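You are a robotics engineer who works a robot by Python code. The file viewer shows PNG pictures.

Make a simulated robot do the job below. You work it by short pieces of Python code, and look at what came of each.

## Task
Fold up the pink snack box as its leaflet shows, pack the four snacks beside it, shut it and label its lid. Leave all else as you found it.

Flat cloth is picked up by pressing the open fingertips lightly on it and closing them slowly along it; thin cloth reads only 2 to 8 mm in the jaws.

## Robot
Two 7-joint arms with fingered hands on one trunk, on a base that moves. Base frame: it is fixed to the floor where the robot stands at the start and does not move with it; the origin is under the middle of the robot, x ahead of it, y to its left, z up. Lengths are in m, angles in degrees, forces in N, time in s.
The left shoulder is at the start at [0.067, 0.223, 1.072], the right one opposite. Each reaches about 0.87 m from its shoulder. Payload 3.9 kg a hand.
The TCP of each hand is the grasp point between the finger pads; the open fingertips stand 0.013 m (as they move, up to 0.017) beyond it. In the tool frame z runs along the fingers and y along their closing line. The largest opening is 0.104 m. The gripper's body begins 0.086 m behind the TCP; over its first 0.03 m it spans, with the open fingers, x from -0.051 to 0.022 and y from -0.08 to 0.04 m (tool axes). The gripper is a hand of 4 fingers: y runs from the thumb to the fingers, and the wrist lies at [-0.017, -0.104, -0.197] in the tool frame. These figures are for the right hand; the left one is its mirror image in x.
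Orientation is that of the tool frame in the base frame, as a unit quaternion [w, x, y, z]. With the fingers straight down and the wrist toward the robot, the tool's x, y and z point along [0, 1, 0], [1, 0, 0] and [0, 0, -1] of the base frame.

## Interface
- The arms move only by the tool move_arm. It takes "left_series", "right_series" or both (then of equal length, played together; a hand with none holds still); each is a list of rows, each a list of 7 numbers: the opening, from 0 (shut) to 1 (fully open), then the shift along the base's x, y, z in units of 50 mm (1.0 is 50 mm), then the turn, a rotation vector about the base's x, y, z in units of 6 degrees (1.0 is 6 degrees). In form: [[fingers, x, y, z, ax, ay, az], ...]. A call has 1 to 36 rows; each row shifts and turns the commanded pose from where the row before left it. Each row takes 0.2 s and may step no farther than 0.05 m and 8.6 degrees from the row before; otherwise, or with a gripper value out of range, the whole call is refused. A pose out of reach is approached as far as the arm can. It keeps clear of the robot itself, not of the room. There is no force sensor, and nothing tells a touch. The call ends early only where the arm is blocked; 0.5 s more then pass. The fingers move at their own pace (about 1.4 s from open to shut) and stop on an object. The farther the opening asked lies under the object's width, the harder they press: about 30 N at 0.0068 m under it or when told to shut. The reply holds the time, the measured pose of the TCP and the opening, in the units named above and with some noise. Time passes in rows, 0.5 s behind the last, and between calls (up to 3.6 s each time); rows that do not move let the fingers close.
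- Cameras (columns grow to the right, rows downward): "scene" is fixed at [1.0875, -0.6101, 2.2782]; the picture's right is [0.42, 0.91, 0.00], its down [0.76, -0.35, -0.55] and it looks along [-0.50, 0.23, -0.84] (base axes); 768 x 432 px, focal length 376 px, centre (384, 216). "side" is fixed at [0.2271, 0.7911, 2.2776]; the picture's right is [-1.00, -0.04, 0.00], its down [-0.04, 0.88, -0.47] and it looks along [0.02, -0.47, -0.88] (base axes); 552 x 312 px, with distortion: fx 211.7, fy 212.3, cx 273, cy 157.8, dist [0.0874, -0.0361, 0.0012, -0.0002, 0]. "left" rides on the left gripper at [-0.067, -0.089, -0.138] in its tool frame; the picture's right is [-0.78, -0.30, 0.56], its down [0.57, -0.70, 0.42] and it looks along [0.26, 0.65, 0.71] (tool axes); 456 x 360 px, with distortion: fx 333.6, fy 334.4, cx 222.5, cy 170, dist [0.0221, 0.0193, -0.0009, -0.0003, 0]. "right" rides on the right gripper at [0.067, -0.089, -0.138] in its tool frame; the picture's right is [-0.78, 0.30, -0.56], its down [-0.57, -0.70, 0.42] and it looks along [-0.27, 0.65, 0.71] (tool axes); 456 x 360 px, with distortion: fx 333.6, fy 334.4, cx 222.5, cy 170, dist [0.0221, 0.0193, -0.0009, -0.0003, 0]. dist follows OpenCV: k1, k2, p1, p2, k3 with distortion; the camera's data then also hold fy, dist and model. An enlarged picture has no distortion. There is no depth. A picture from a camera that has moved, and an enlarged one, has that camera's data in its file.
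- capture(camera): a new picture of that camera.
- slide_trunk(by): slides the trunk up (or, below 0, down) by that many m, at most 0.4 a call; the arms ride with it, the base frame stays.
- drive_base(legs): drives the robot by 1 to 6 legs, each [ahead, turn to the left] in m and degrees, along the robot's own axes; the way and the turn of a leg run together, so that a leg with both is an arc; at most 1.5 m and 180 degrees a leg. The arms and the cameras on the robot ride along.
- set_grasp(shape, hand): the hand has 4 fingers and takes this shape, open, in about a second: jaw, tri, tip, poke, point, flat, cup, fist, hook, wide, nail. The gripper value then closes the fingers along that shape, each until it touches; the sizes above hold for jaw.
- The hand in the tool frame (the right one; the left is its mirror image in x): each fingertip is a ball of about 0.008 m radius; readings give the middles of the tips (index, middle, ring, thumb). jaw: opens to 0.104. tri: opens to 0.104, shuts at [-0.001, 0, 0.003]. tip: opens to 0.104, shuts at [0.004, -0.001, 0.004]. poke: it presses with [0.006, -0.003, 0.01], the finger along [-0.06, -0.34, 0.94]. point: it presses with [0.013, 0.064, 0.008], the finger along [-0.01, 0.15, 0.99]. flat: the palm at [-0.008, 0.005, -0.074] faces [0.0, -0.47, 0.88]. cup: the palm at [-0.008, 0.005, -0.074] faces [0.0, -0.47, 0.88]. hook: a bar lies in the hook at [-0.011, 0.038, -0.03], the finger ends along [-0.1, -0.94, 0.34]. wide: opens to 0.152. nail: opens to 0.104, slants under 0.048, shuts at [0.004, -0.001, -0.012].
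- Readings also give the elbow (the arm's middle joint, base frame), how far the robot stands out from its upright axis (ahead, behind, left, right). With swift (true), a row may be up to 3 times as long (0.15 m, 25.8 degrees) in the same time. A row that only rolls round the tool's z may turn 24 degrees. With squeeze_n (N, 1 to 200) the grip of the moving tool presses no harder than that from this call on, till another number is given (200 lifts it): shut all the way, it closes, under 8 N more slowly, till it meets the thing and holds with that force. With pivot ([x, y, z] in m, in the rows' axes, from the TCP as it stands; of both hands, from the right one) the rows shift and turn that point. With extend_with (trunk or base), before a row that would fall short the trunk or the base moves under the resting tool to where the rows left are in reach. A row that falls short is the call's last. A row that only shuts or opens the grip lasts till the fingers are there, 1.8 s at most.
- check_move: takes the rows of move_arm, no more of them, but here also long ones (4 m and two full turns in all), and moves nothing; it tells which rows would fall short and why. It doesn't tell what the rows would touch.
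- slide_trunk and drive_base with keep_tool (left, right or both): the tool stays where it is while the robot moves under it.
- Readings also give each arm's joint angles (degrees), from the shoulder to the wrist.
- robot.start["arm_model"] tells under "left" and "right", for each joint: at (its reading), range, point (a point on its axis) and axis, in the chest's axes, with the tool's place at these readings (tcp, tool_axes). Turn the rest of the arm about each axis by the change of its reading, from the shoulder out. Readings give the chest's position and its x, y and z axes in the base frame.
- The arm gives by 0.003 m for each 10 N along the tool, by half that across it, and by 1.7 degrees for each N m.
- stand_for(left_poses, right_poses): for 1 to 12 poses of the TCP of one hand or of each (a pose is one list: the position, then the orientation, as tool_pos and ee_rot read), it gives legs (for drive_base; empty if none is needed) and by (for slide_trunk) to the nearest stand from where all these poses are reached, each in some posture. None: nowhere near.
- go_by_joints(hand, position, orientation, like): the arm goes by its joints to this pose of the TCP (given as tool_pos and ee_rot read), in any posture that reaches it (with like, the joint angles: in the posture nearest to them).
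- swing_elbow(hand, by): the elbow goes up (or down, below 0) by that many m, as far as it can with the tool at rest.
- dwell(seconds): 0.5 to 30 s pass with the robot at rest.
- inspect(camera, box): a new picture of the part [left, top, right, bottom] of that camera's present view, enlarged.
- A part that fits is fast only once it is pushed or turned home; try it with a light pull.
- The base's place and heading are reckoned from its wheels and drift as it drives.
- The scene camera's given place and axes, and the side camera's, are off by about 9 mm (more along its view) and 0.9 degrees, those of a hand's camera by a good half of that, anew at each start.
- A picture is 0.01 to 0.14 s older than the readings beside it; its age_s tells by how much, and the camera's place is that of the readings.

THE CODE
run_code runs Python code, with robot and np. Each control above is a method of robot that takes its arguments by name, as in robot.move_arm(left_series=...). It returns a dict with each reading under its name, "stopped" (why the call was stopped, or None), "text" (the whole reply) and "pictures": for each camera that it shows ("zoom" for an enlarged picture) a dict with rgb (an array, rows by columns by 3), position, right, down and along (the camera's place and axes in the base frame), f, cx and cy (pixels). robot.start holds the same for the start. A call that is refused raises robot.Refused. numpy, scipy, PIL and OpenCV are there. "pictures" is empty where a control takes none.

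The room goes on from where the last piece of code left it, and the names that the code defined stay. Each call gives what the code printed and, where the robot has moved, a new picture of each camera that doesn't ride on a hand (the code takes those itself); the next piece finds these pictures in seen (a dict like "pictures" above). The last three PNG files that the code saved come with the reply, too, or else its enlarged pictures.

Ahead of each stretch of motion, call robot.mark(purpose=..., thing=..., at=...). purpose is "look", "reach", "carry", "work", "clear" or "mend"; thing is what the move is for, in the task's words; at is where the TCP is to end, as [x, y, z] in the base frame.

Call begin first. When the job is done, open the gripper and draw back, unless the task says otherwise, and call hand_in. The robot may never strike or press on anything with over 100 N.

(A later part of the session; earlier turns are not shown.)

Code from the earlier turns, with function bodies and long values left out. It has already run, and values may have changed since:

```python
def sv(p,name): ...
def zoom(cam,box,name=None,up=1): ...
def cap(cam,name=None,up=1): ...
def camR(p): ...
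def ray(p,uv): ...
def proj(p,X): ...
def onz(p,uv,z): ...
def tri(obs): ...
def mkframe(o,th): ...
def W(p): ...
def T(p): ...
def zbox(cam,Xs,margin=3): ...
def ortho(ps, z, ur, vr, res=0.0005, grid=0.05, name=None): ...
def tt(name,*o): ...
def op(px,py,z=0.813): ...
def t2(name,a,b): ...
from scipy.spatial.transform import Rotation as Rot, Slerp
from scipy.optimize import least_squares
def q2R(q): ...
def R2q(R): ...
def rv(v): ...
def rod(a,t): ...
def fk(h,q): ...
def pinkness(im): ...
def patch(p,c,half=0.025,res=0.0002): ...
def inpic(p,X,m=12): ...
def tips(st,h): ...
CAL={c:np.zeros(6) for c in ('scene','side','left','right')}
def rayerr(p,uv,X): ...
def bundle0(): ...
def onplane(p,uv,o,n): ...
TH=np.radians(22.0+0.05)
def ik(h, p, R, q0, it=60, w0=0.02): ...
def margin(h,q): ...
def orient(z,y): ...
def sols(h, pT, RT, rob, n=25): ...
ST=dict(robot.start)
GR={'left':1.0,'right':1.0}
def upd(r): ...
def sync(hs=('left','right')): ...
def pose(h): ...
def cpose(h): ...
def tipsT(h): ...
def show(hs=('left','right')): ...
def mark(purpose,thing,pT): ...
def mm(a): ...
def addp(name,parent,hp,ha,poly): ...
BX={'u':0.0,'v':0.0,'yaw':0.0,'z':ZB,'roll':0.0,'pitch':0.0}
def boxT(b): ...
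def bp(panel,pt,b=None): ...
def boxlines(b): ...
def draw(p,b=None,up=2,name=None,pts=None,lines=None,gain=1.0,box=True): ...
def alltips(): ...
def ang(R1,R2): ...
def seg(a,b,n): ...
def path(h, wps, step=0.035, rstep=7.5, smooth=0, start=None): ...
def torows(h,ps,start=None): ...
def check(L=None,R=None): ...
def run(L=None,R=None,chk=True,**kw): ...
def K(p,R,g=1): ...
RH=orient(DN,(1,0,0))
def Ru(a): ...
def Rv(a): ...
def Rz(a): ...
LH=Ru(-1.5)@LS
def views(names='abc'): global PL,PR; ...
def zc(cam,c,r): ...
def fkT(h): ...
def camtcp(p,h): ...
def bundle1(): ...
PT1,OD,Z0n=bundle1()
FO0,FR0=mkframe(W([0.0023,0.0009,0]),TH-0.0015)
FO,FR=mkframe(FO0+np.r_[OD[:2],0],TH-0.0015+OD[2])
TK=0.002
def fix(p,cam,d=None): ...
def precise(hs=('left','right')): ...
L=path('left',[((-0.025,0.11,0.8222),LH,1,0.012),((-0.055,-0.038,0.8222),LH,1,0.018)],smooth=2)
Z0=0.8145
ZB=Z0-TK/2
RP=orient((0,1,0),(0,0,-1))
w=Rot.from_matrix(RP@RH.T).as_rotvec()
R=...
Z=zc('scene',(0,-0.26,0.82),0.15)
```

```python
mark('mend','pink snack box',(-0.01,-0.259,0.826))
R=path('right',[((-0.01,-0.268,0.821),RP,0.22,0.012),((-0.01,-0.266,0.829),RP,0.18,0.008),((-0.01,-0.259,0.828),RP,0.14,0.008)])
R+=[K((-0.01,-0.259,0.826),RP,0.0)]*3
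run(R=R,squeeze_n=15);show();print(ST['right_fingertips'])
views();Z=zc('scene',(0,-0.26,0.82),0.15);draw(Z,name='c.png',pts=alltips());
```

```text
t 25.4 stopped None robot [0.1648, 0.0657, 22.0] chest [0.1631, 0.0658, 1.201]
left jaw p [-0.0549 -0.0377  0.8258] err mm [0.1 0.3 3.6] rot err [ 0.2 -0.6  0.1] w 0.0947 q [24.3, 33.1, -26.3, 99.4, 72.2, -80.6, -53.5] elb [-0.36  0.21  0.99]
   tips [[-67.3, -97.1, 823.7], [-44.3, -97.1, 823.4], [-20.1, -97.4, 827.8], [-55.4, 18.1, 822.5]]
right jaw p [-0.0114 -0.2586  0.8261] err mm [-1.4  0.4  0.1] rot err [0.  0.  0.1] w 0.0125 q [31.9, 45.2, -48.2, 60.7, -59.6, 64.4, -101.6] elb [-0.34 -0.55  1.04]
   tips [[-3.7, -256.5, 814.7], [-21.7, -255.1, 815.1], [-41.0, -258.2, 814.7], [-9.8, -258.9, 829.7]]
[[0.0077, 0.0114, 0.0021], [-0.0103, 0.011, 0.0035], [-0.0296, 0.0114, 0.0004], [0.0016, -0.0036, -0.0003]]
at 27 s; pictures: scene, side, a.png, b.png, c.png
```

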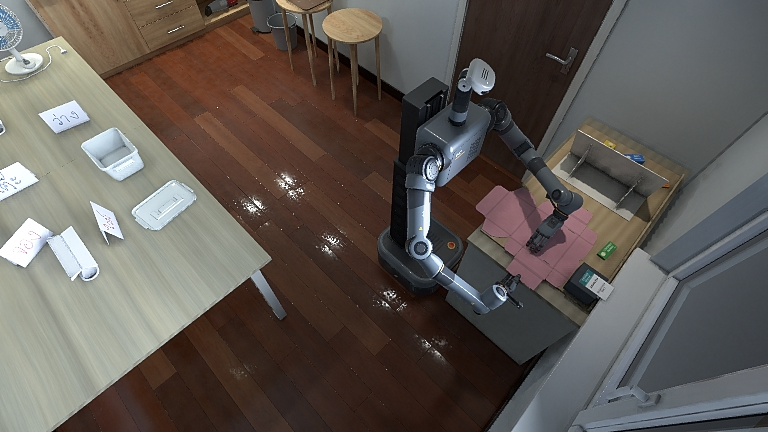

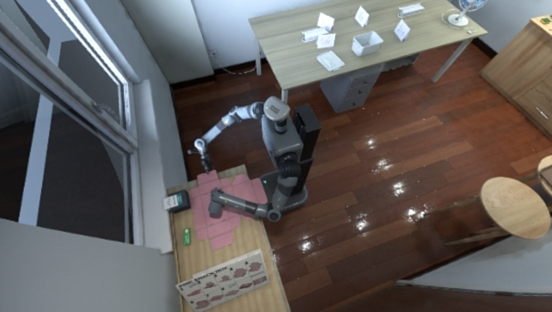

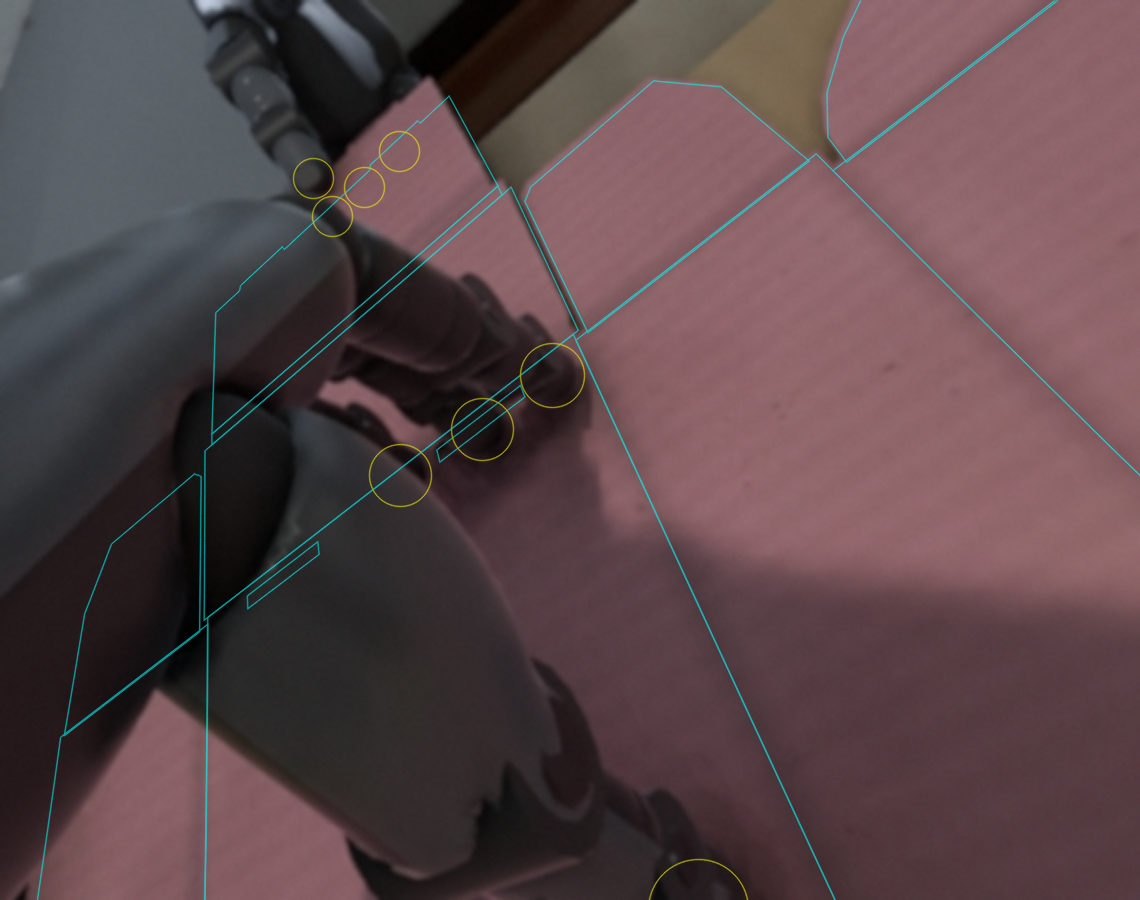

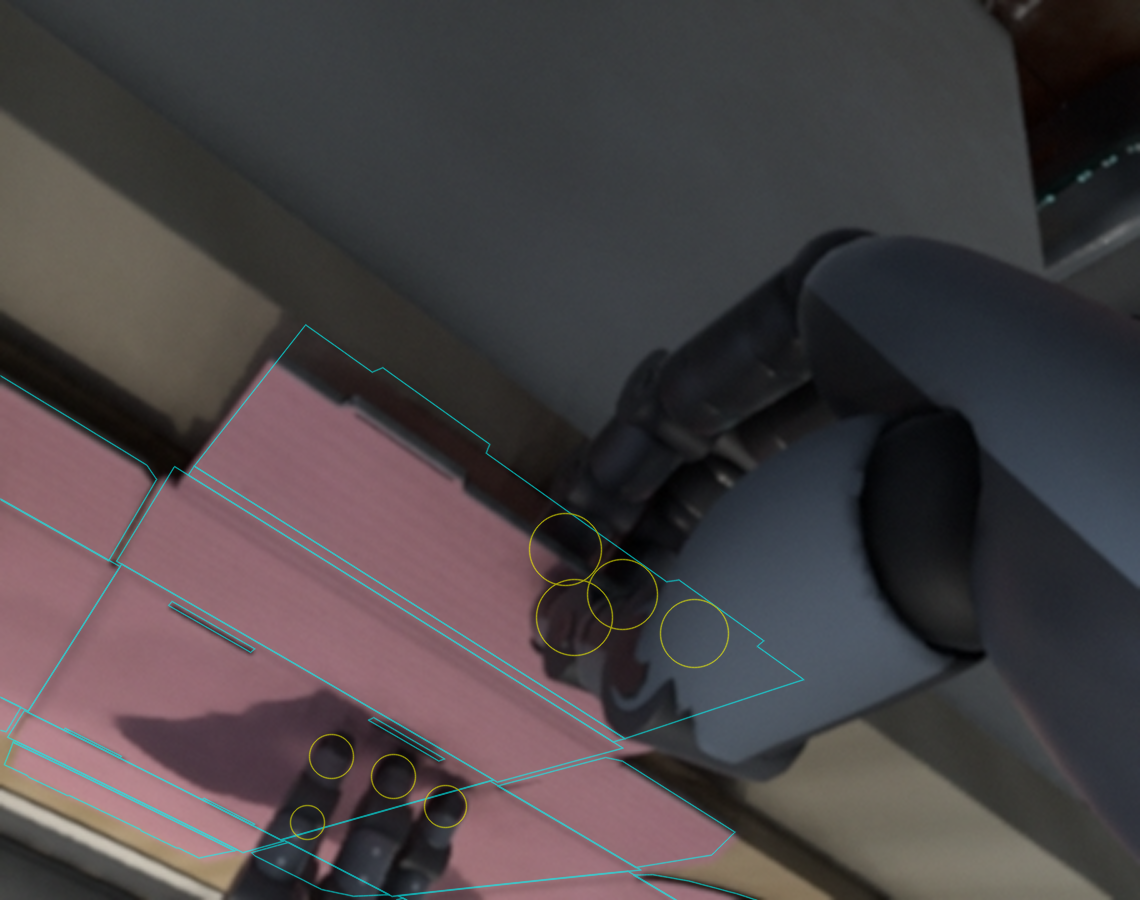

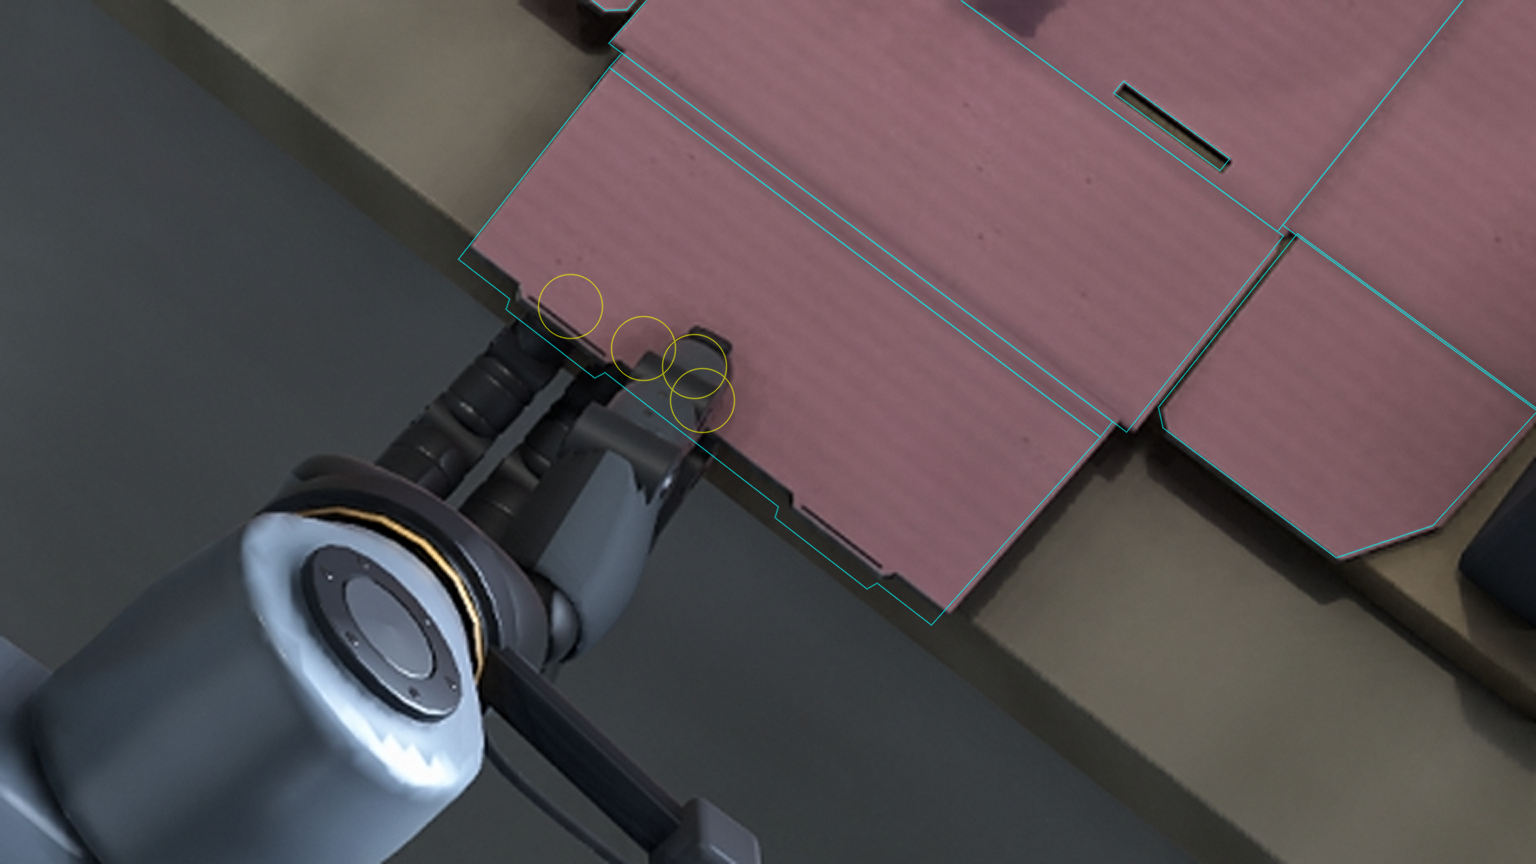

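```python
mark('work','pink snack box',(-0.06,-0.427,0.818))
L=path('left',[((-0.055,-0.038,0.836),LH,1,0.007)])
R=[K((-0.01,-0.259,0.826),RP,0.0)]*2+path('right',[((-0.03,-0.285,0.821),RP,0,0.011)])
run(L,R);show();print(ST['right_fingertips'])
BX.update(u=-0.02,v=-0.026)
Z=zc('scene',(-0.05,-0.1,0.82),0.28);draw(Z,name='c.png',pts=alltips());
```

```text
t 28.3 stopped None robot [0.1648, 0.0657, 22.0] chest [0.1647, 0.0663, 1.2015]
left jaw p [-0.056  -0.0381  0.8365] err mm [-1.  -0.1  0.5] rot err [ 0.2 -0.3  0.1] w 0.0998 q [24.7, 33.5, -25.8, 100.5, 72.8, -81.6, -52.3] elb [-0.36  0.21  0.99]
   tips [[-68.5, -97.5, 834.5], [-45.5, -97.5, 834.2], [-21.2, -97.8, 838.4], [-55.8, 23.4, 834.3]]
right jaw p [-0.0297 -0.2837  0.8209] err mm [ 0.3  1.3 -0.1] rot err [-0.2  0.  -0. ] w 0.0082 q [27.8, 48.9, -46.7, 64.3, -58.7, 64.7, -103.4] elb [-0.36 -0.57  1.04]
   tips [[-22.3, -280.6, 810.8], [-40.6, -280.4, 809.7], [-59.3, -283.3, 809.5], [-28.1, -284.0, 824.5]]
[[0.0074, 0.0101, 0.0031], [-0.0109, 0.0112, 0.0033], [-0.0296, 0.0114, 0.0004], [0.0016, -0.0036, -0.0003]]
at 28 s; pictures: scene, side, c.png
```

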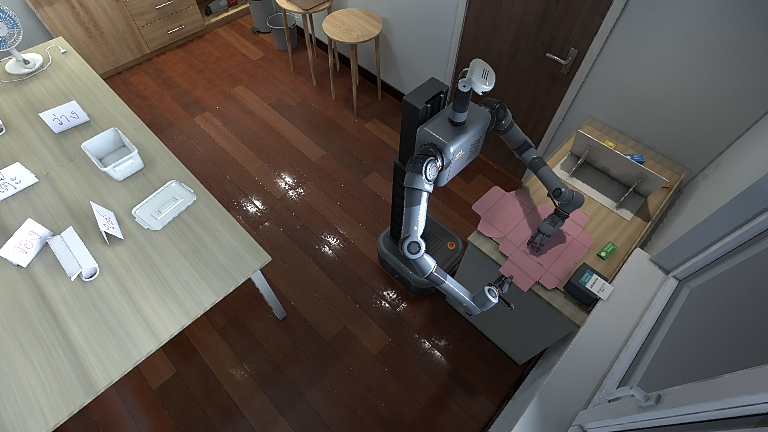

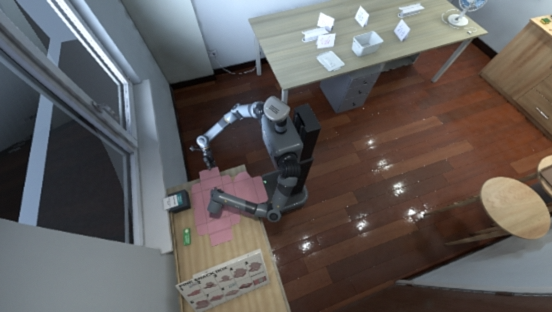

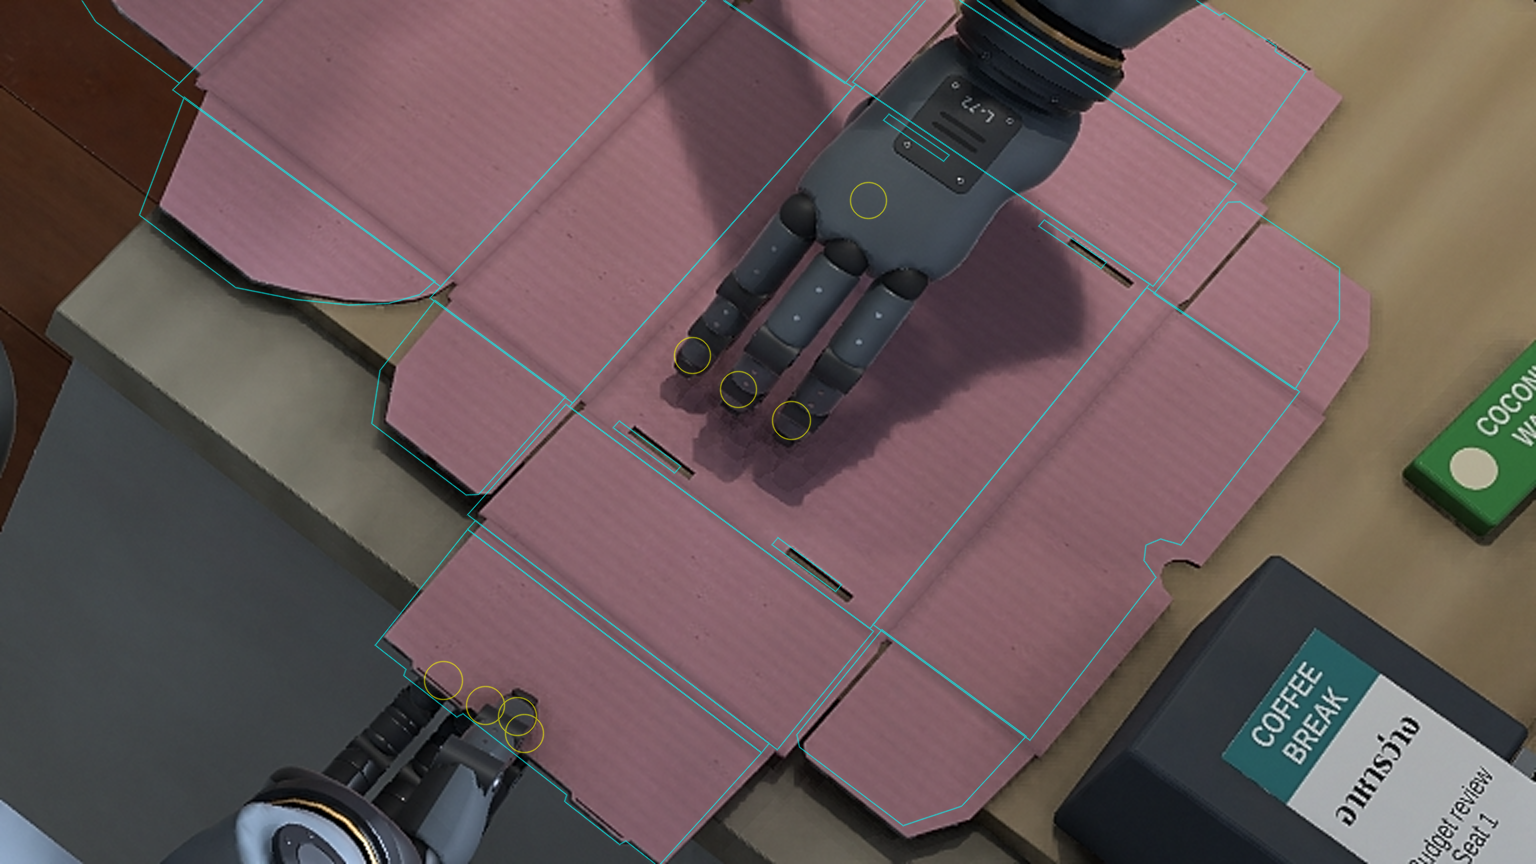

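```python
def fit(obs,free,b=None,prior=None,verbose=True):
    # obs: (pic, panel, pt_mm, (px,py), up)
    b=dict(b or BX);sc={k:(0.001 if k in'uvz' else 1.0) for k in free}
    def res(x):
        c=dict(b);c.update({k:v*sc[k] for k,v in zip(free,x)});r=[]
        for p,pan,pt,uv,up in obs:
            X=W(bp(pan,pt,c));r+=list(rayerr(p,(np.array(uv)+0.5)/up-0.5,X)*1000)
        for k,v in zip(free,x): r.append((v-b[k]/sc[k])/((prior or {}).get(k,100)))
        return np.array(r)
    s=least_squares(res,[b[k]/sc[k] for k in free]);b.update({k:v*sc[k] for k,v in zip(free,s.x)})
    if verbose: print({k:round(b[k]/sc[k],1) for k in free},'res mm',np.round(np.linalg.norm(s.fun[:3*len(obs)].reshape(-1,3),axis=1),1))
    return b
S1,S2,S3,S4=(39.1,-109.1,1),(-39.1,-109.1,1),(39.1,109.1,1),(-39.1,109.1,1)
BX=fit([(Z,'base',S1,(819,575),2),(Z,'base',S2,(661,453),2),(Z,'base',S3,(1100,264),2),(Z,'inL',(68.2,266.3,1),(1343,97),2)],['u','v','yaw'])
```

```text
{'u': np.float64(-9.9), 'v': np.float64(-25.5), 'yaw': np.float64(-1.9)} res mm [0.1 0.3 0.3 0.2]
at 28 s; pictures: none, as the robot has not moved
```

```python
R=[K((-0.03,-0.285,0.821),RP,0.0)]+path('right',[((-0.046,-0.365,0.818),Rz(3)@RP,0,0.016)])
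run(R=R,squeeze_n=200);show(['right']);print(ST['right_fingertips'])
BX.update(u=-0.022,v=-0.105)
Z=zc('scene',(-0.05,-0.15,0.82),0.28);draw(Z,name='c.png',pts=alltips());
```

```text
t 30.1 stopped None robot [0.1648, 0.0656, 22.0] chest [0.1647, 0.0664, 1.2015]
right jaw p [-0.0462 -0.3667  0.8183] err mm [-0.2 -1.7  0.3] rot err [ 0.   0.  -0.4] w 0.0056 q [25.9, 53.3, -44.5, 57.9, -55.3, 74.1, -113.2] elb [-0.37 -0.58  1.05]
   tips [[-38.9, -363.3, 808.2], [-57.1, -363.7, 807.2], [-75.8, -367.7, 806.9], [-46.0, -366.9, 821.4]]
[[0.0074, 0.0101, 0.0031], [-0.0108, 0.0111, 0.0035], [-0.0296, 0.0114, 0.0004], [0.0002, -0.0031, -0.0002]]
at 30 s; pictures: scene, side, c.png
```

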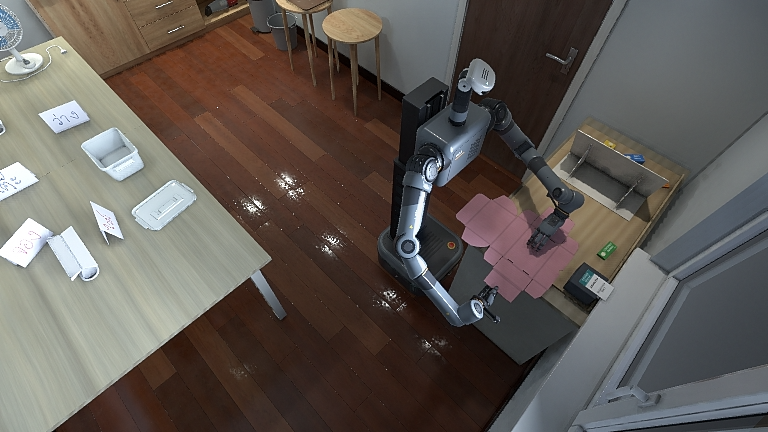

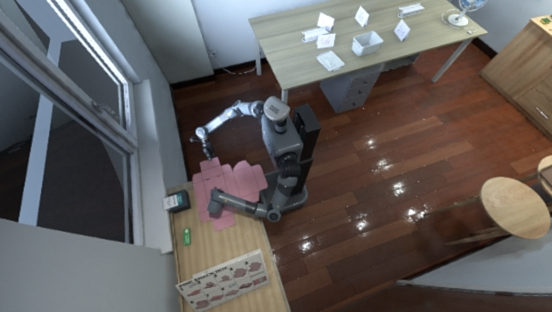

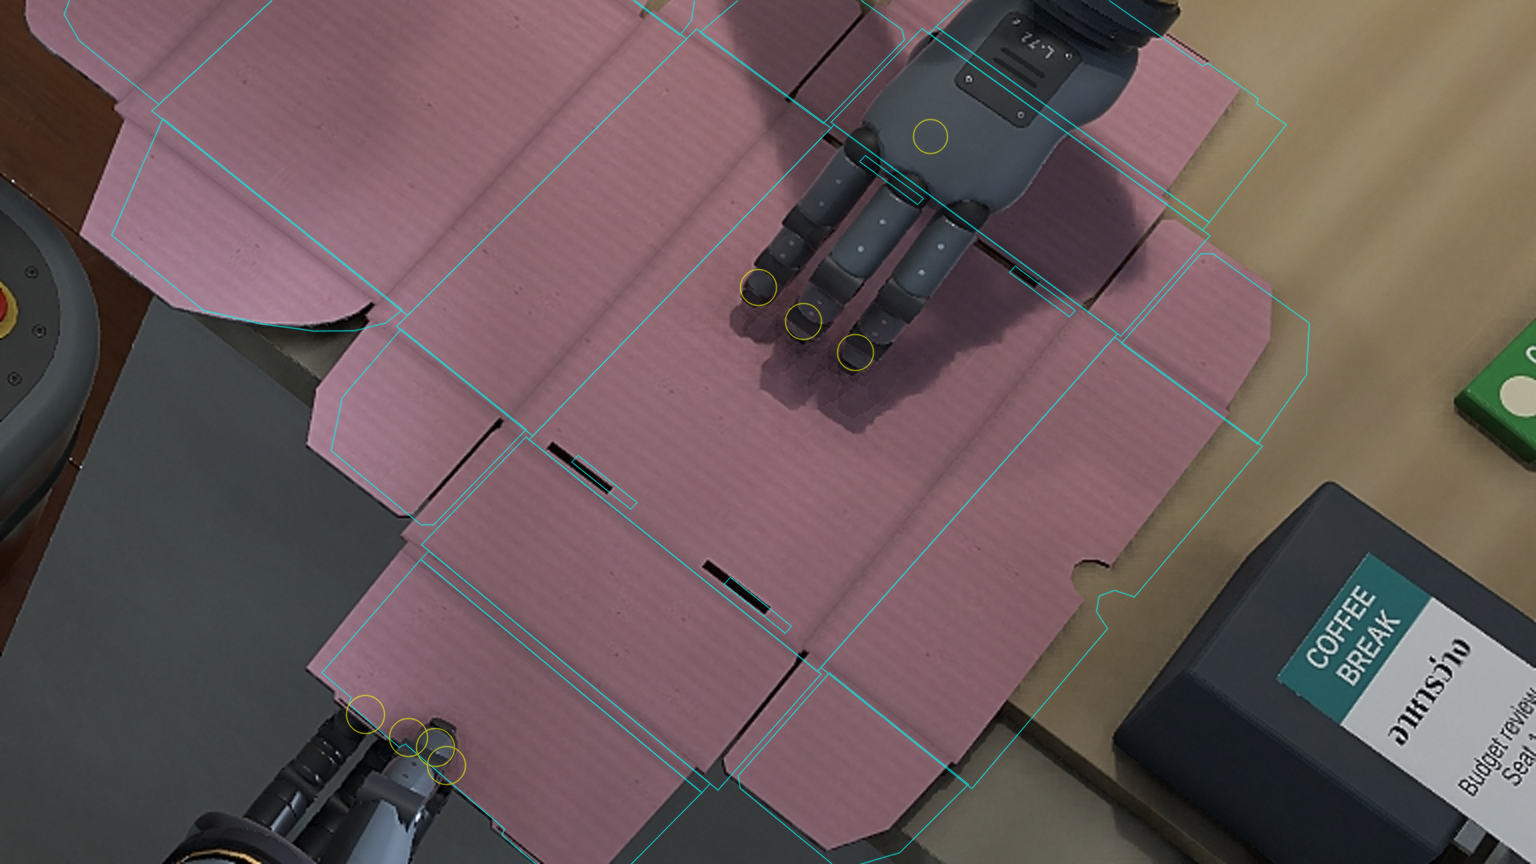

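```python
BX=fit([(Z,'base',S1,(736,587),2),(Z,'base',S2,(580,468),2),(Z,'inL',(68.2,266.3,1),(1242,88),2)],['u','v','yaw'])
d=np.array([-0.048-BX['u'],-0.169-BX['v'],0]);pe=cpose('right')[0]+d;print(pe)
R=path('right',[(pe,None,0,0.016)])
L=[K((-0.055,-0.038,0.836),LH)]*len(R)+path('left',[((-0.053,-0.038,0.8215),LH,1,0.006)])
run(L,R);show()
BX.update(u=-0.048,v=-0.169)
views();Z=zc('scene',(-0.05,-0.2,0.82),0.28);draw(Z,name='c.png',pts=alltips());
```

```text
{'u': np.float64(-36.7), 'v': np.float64(-105.5), 'yaw': np.float64(0.1)} res mm [0.3 0.1 0.3]
[-0.0573 -0.4285  0.818 ]
t 32.0 stopped None robot [0.1648, 0.0656, 22.0] chest [0.1635, 0.0658, 1.2014]
left jaw p [-0.0533 -0.0386  0.8257] err mm [-0.3 -0.6  4.2] rot err [-0.3 -0.6 -0. ] w 0.1001 q [24.5, 33.0, -26.2, 99.0, 72.6, -80.4, -53.9] elb [-0.36  0.21  0.99]
   tips [[-65.9, -97.9, 824.1], [-42.9, -98.0, 823.8], [-18.6, -98.3, 828.2], [-52.9, 22.9, 823.0]]
right jaw p [-0.058  -0.4284  0.819 ] err mm [-0.7  0.1  1. ] rot err [-0.1 -0.1 -0.3] w 0.0052 q [25.1, 55.8, -43.4, 51.2, -53.2, 80.4, -119.9] elb [-0.38 -0.59  1.06]
   tips [[-50.7, -425.0, 808.9], [-68.9, -425.5, 807.9], [-87.6, -429.4, 807.6], [-57.8, -428.6, 822.1]]
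at 32 s; pictures: scene, side, a.png, b.png, c.png
```

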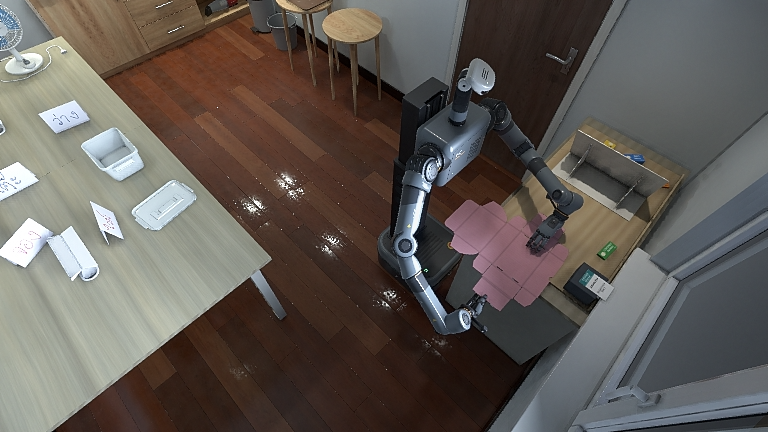

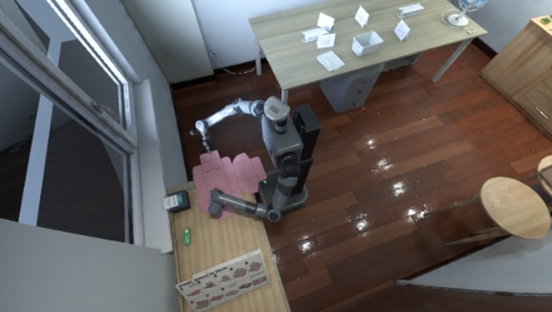

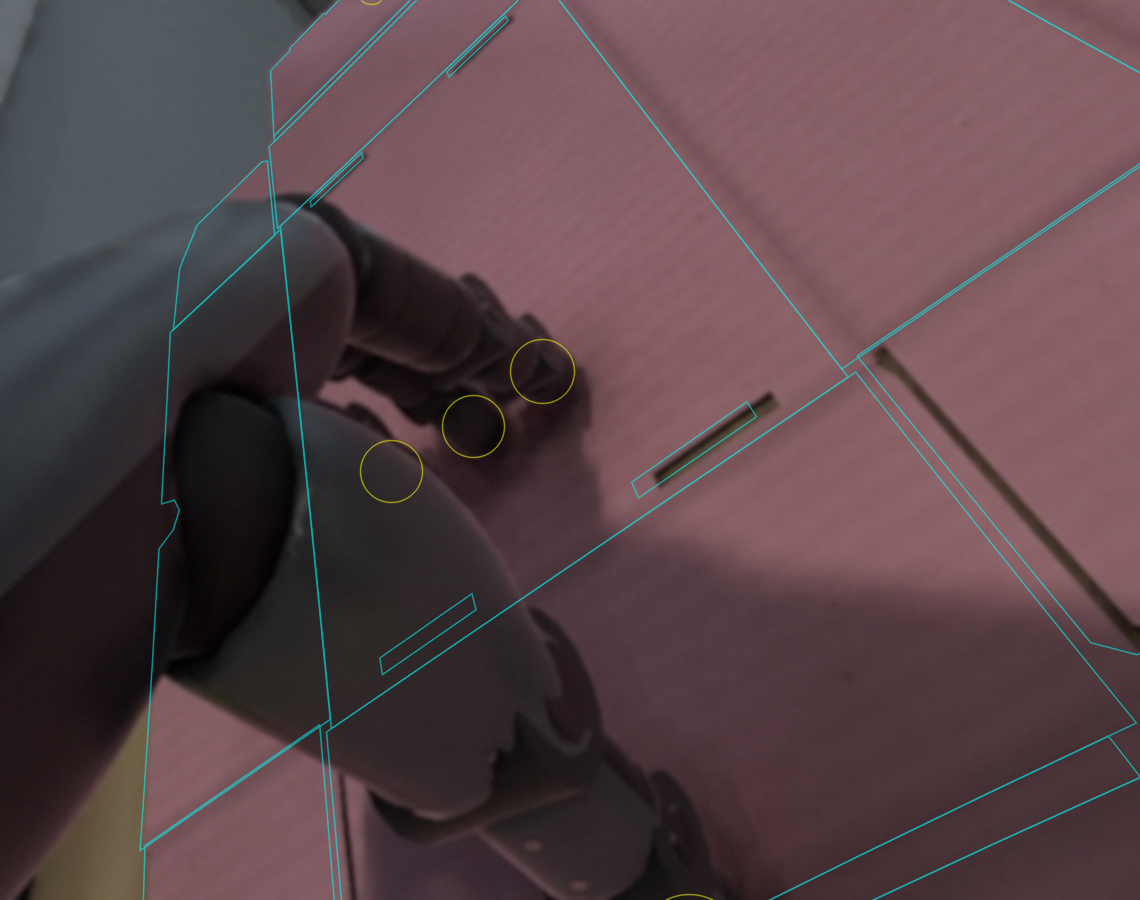

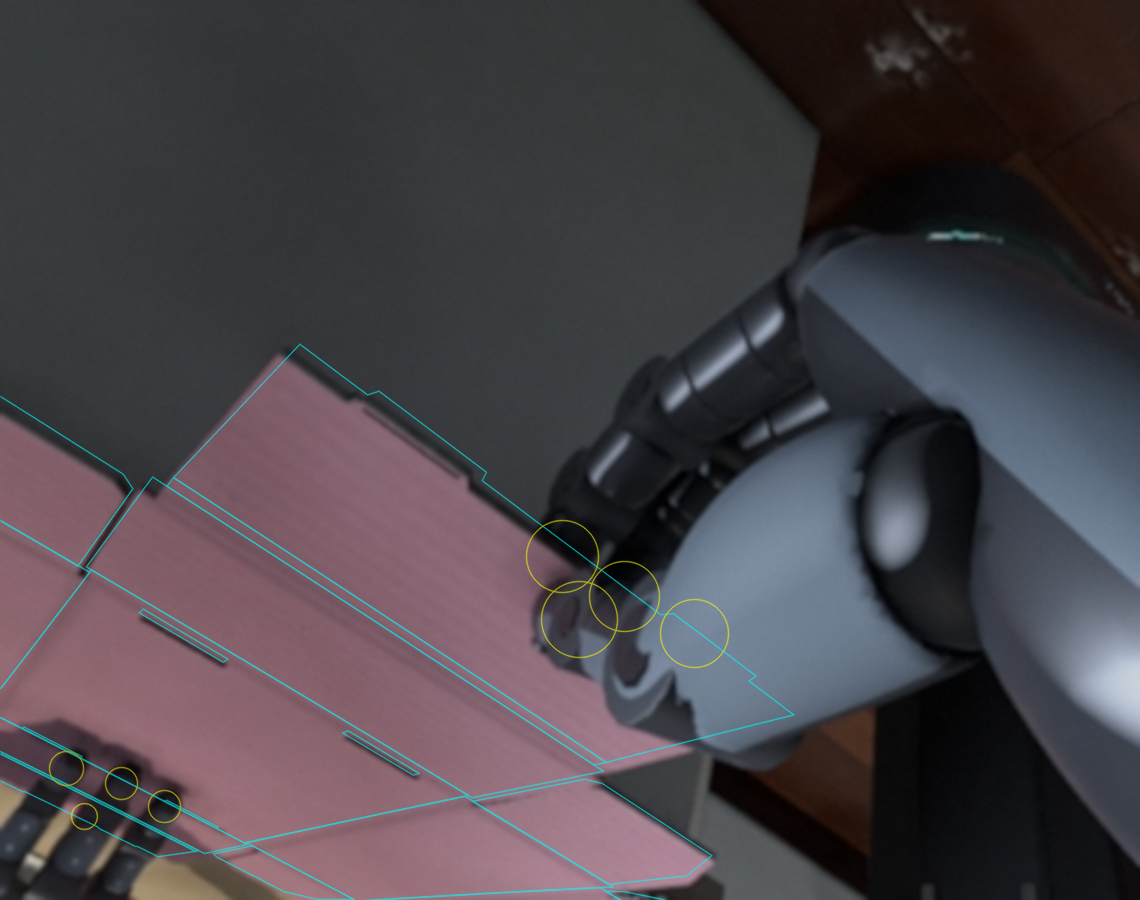

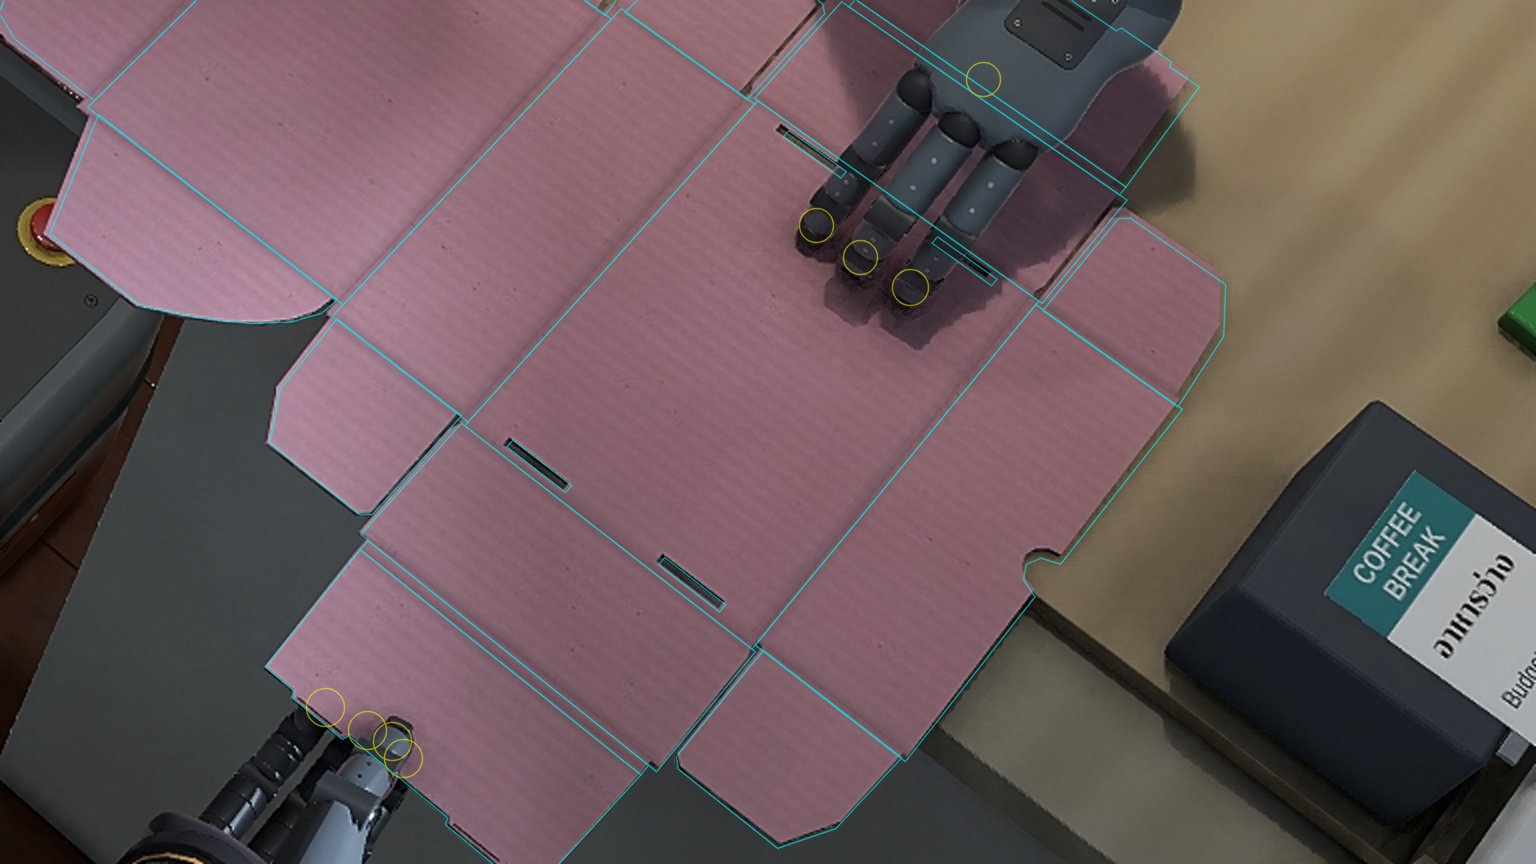

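```python
BX=fit([(Z,'base',S1,(691,580),2),(Z,'base',S2,(537,463),2),(Z,'inL',(68.2,266.3,1),(1189,81),2),(Z,'efL',(129,182,1),(1218,281),2),(Z,'ebR',(-129,-182,1),(267,442),2)],['u','v','yaw'])
BX['v']-=0.0003
HK=np.array([[0.01,0.0343,-0.0161],[-0.0108,0.0377,-0.0096],[-0.0331,0.0315,-0.0152],[0.05,0.048,-0.0406]])
RK=Rz(3+BX['yaw'])@Ru(8)@RH
def fw(th,r,off=9.5,v=-99):
    b=dict(BX);b['front']=th;return bp('front',(73.5+r,v,-off),b)
def hookat(x): return x-RK@HK[0]
pre=hookat(fw(0,93,-45));print(pre,(pre+HK@RK.T))
mark('reach','front wall of the snack box',pre)
p0,R0=cpose('right');w=Rot.from_matrix(RK@R0.T).as_rotvec()
R=[K(p0+[0,0,-0.003],R0,0.2),K(p0+[0,-0.002,-0.003],R0,0.3)]
R+=path('right',[(p0+[0.005,-0.035,-0.002],R0,0.3,0.02),((0.0,-0.455,0.865),rv(0.3*w)@R0,0.3),((0.06,-0.35,0.88),rv(0.8*w)@R0,0.3),(pre,RK,0.3)],smooth=1,start=R[-1])
run(R=R);upd(robot.set_grasp(shape='hook',hand='right'));GR['right']=1.0
R=path('right',[(hookat(fw(0,93,14)),RK,1,0.02)]);run(R=R);show()
views();Z=zc('scene',(0.05,-0.25,0.84),0.17);draw(Z,name='c.png',pts=alltips());
```

```text
{'u': np.float64(-50.2), 'v': np.float64(-169.4), 'yaw': np.float64(0.4)} res mm [1.3 1.  1.4 1.6 0.2]
[ 0.0833 -0.2771  0.8412] [[ 0.1171 -0.2674  0.8585]
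 [ 0.1217 -0.2869  0.8492]
 [ 0.1169 -0.3101  0.8516]
 [ 0.1286 -0.2305  0.8883]]
t 39.6 stopped None robot [0.1648, 0.0657, 22.0] chest [0.1634, 0.0657, 1.2013]
left jaw p [-0.0531 -0.0386  0.826 ] err mm [-0.1 -0.6  4.5] rot err [-0.  -0.5  0.1] w 0.0937 q [24.6, 33.0, -26.4, 99.0, 72.3, -80.5, -53.6] elb [-0.36  0.21  0.99]
   tips [[-65.6, -98.0, 824.1], [-40.9, -98.7, 823.5], [-18.3, -98.4, 828.2], [-53.9, 18.4, 822.9]]
right hook p [ 0.0836 -0.2744  0.7826] err mm [0.3 2.7 0.4] rot err [ 0.3  0.2 -0.1] w 0.0401 q [52.8, 45.2, -64.6, 68.3, -124.9, 38.8, -138.4] elb [-0.27 -0.52  1.1 ]
   tips [[116.8, -264.6, 799.7], [122.9, -284.3, 790.8], [117.8, -306.9, 792.5], [129.2, -227.6, 829.6]]
at 41 s; pictures: scene, side, a.png, b.png, c.png
```

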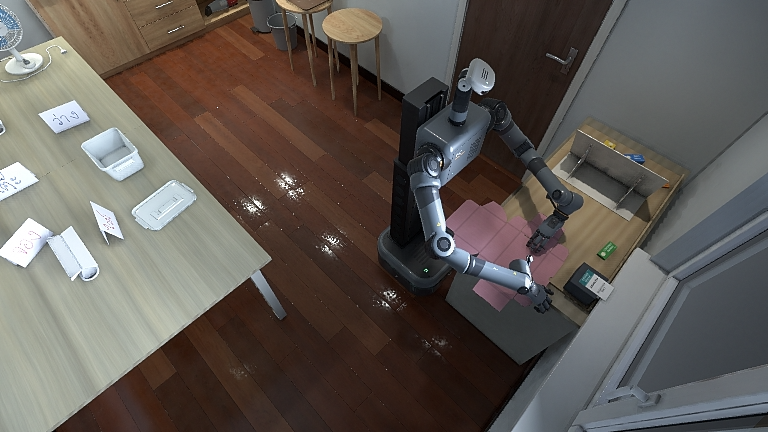

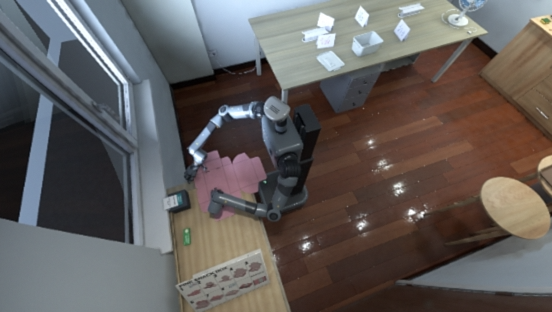

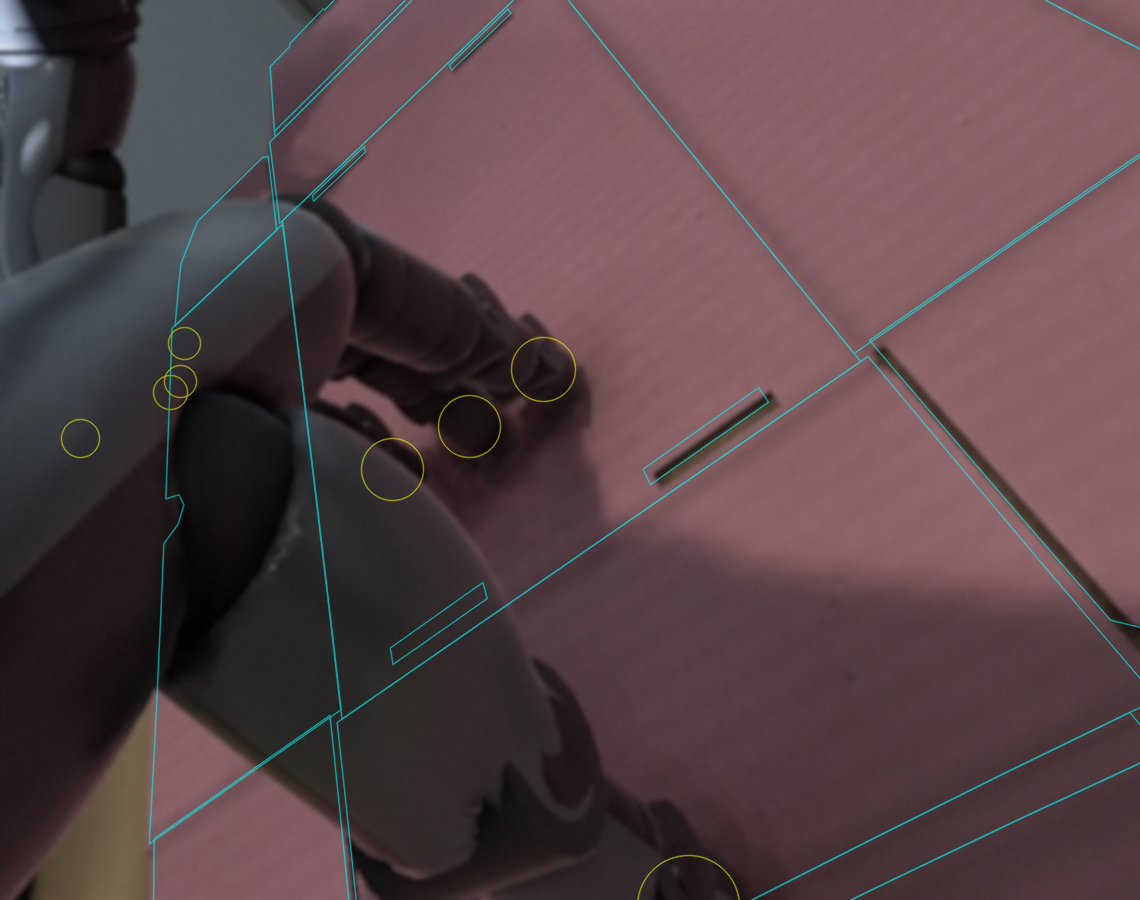

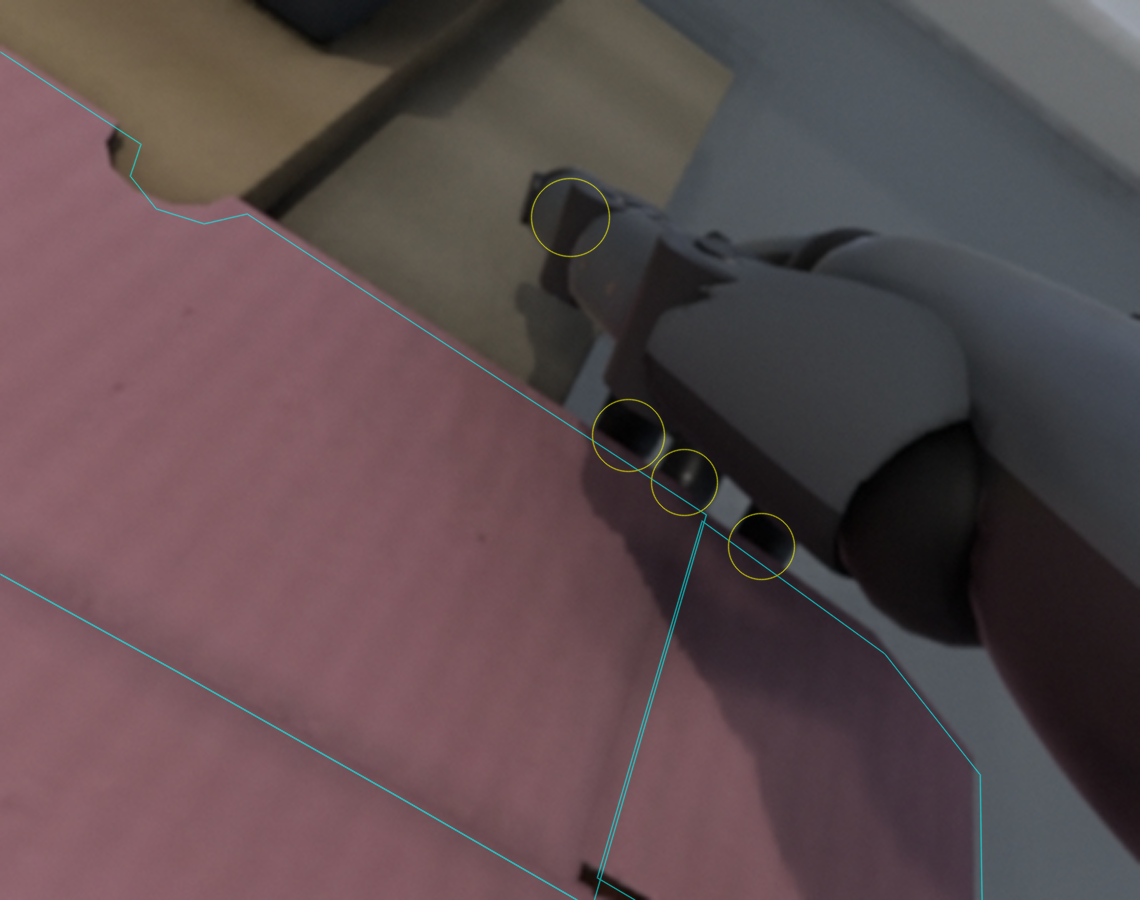

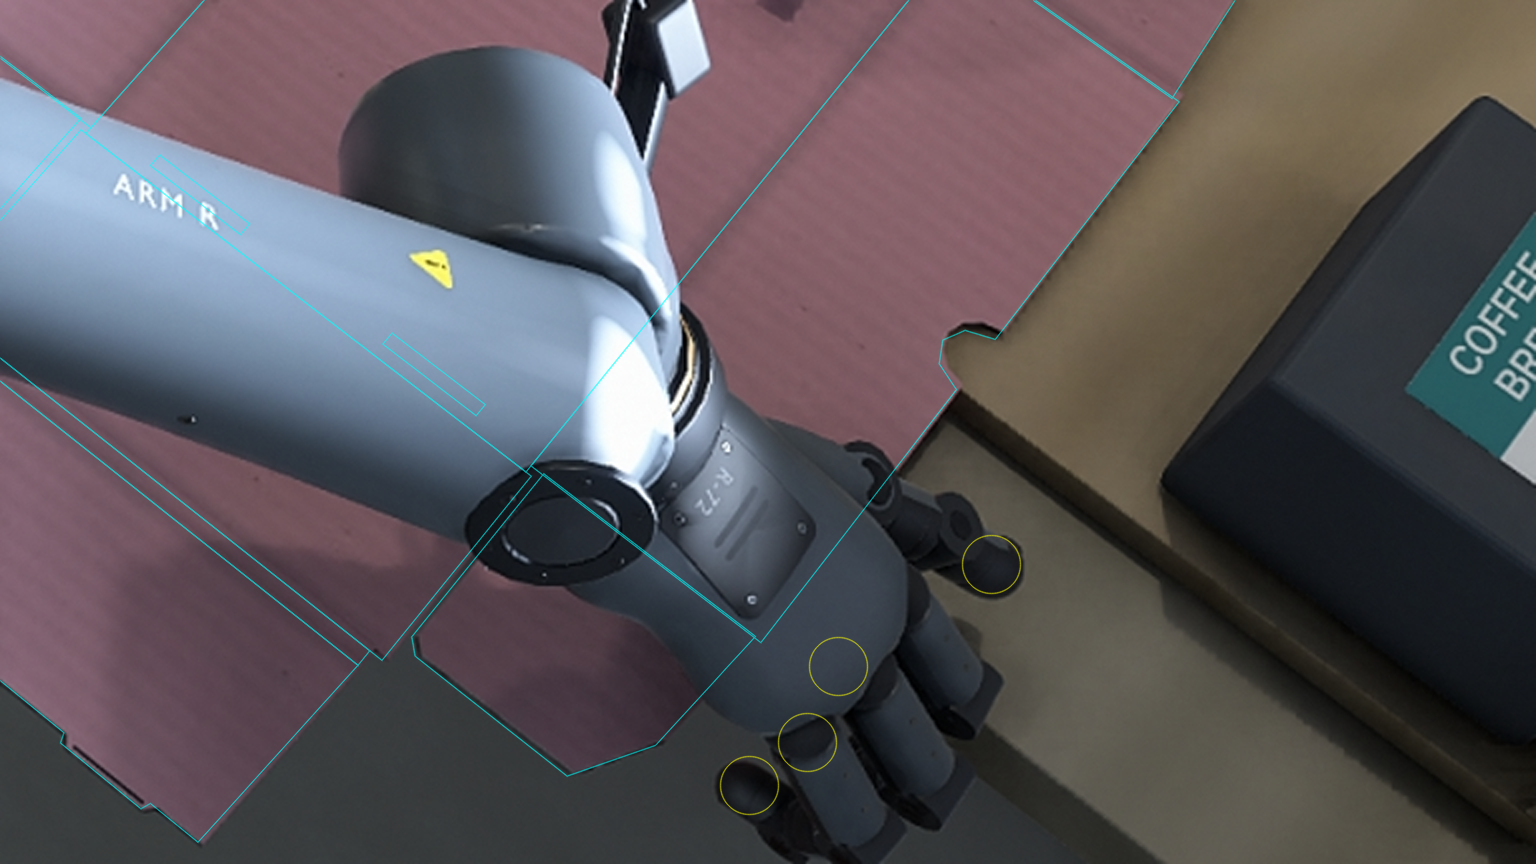

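```python
mark('work','front wall of the snack box',hookat(fw(112,61)))
R=path('right',[(hookat(fw(0,61,13.5)),RK,1,0.012)])
R+=[K(hookat(fw(t,61)),RK) for t in (4,12,22,32,42,52,62,72,82,92,101,108,112,112)]
run(R=R);show()
BX['front']=112
PRa=fix(cap('right'),'right');Za=zc('scene',(0.02,-0.17,0.85),0.17);draw(Za,name='a.png',pts=alltips());
R=[K(hookat(fw(t,61)),RK) for t in (100,88,76,66)]
run(R=R);BX['front']=90
PR=fix(cap('right'),'right');draw(PR,name='b.png',pts=alltips(),up=2.5);Z=zc('scene',(0.02,-0.17,0.85),0.17);draw(Z,name='c.png',pts=alltips());
```

```text
t 45.1 stopped None robot [0.1648, 0.0656, 22.1] chest [0.1643, 0.0672, 1.1988]
left jaw p [-0.0532 -0.0399  0.8254] err mm [-0.2 -1.9  3.9] rot err [-0.8 -0.4 -0.4] w 0.0955 q [24.5, 33.1, -25.9, 99.2, 73.2, -80.6, -54.2] elb [-0.36  0.21  0.99]
   tips [[-66.1, -99.2, 824.4], [-42.7, -97.9, 824.4], [-18.9, -99.9, 828.3], [-52.8, 20.0, 821.7]]
right hook p [-0.0246 -0.2768  0.8553] err mm [-0.9  1.2 -1. ] rot err [ 0.3  0.2 -0.1] w 0.0397 q [49.1, 64.6, -60.9, 104.7, -131.7, 51.4, -120.1] elb [-0.32 -0.59  1.14]
   tips [[6.5, -267.3, 872.6], [14.7, -286.6, 863.5], [9.6, -309.2, 865.2], [21.0, -229.9, 902.3]]
at 49 s; pictures: scene, side, a.png, b.png, c.png
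```

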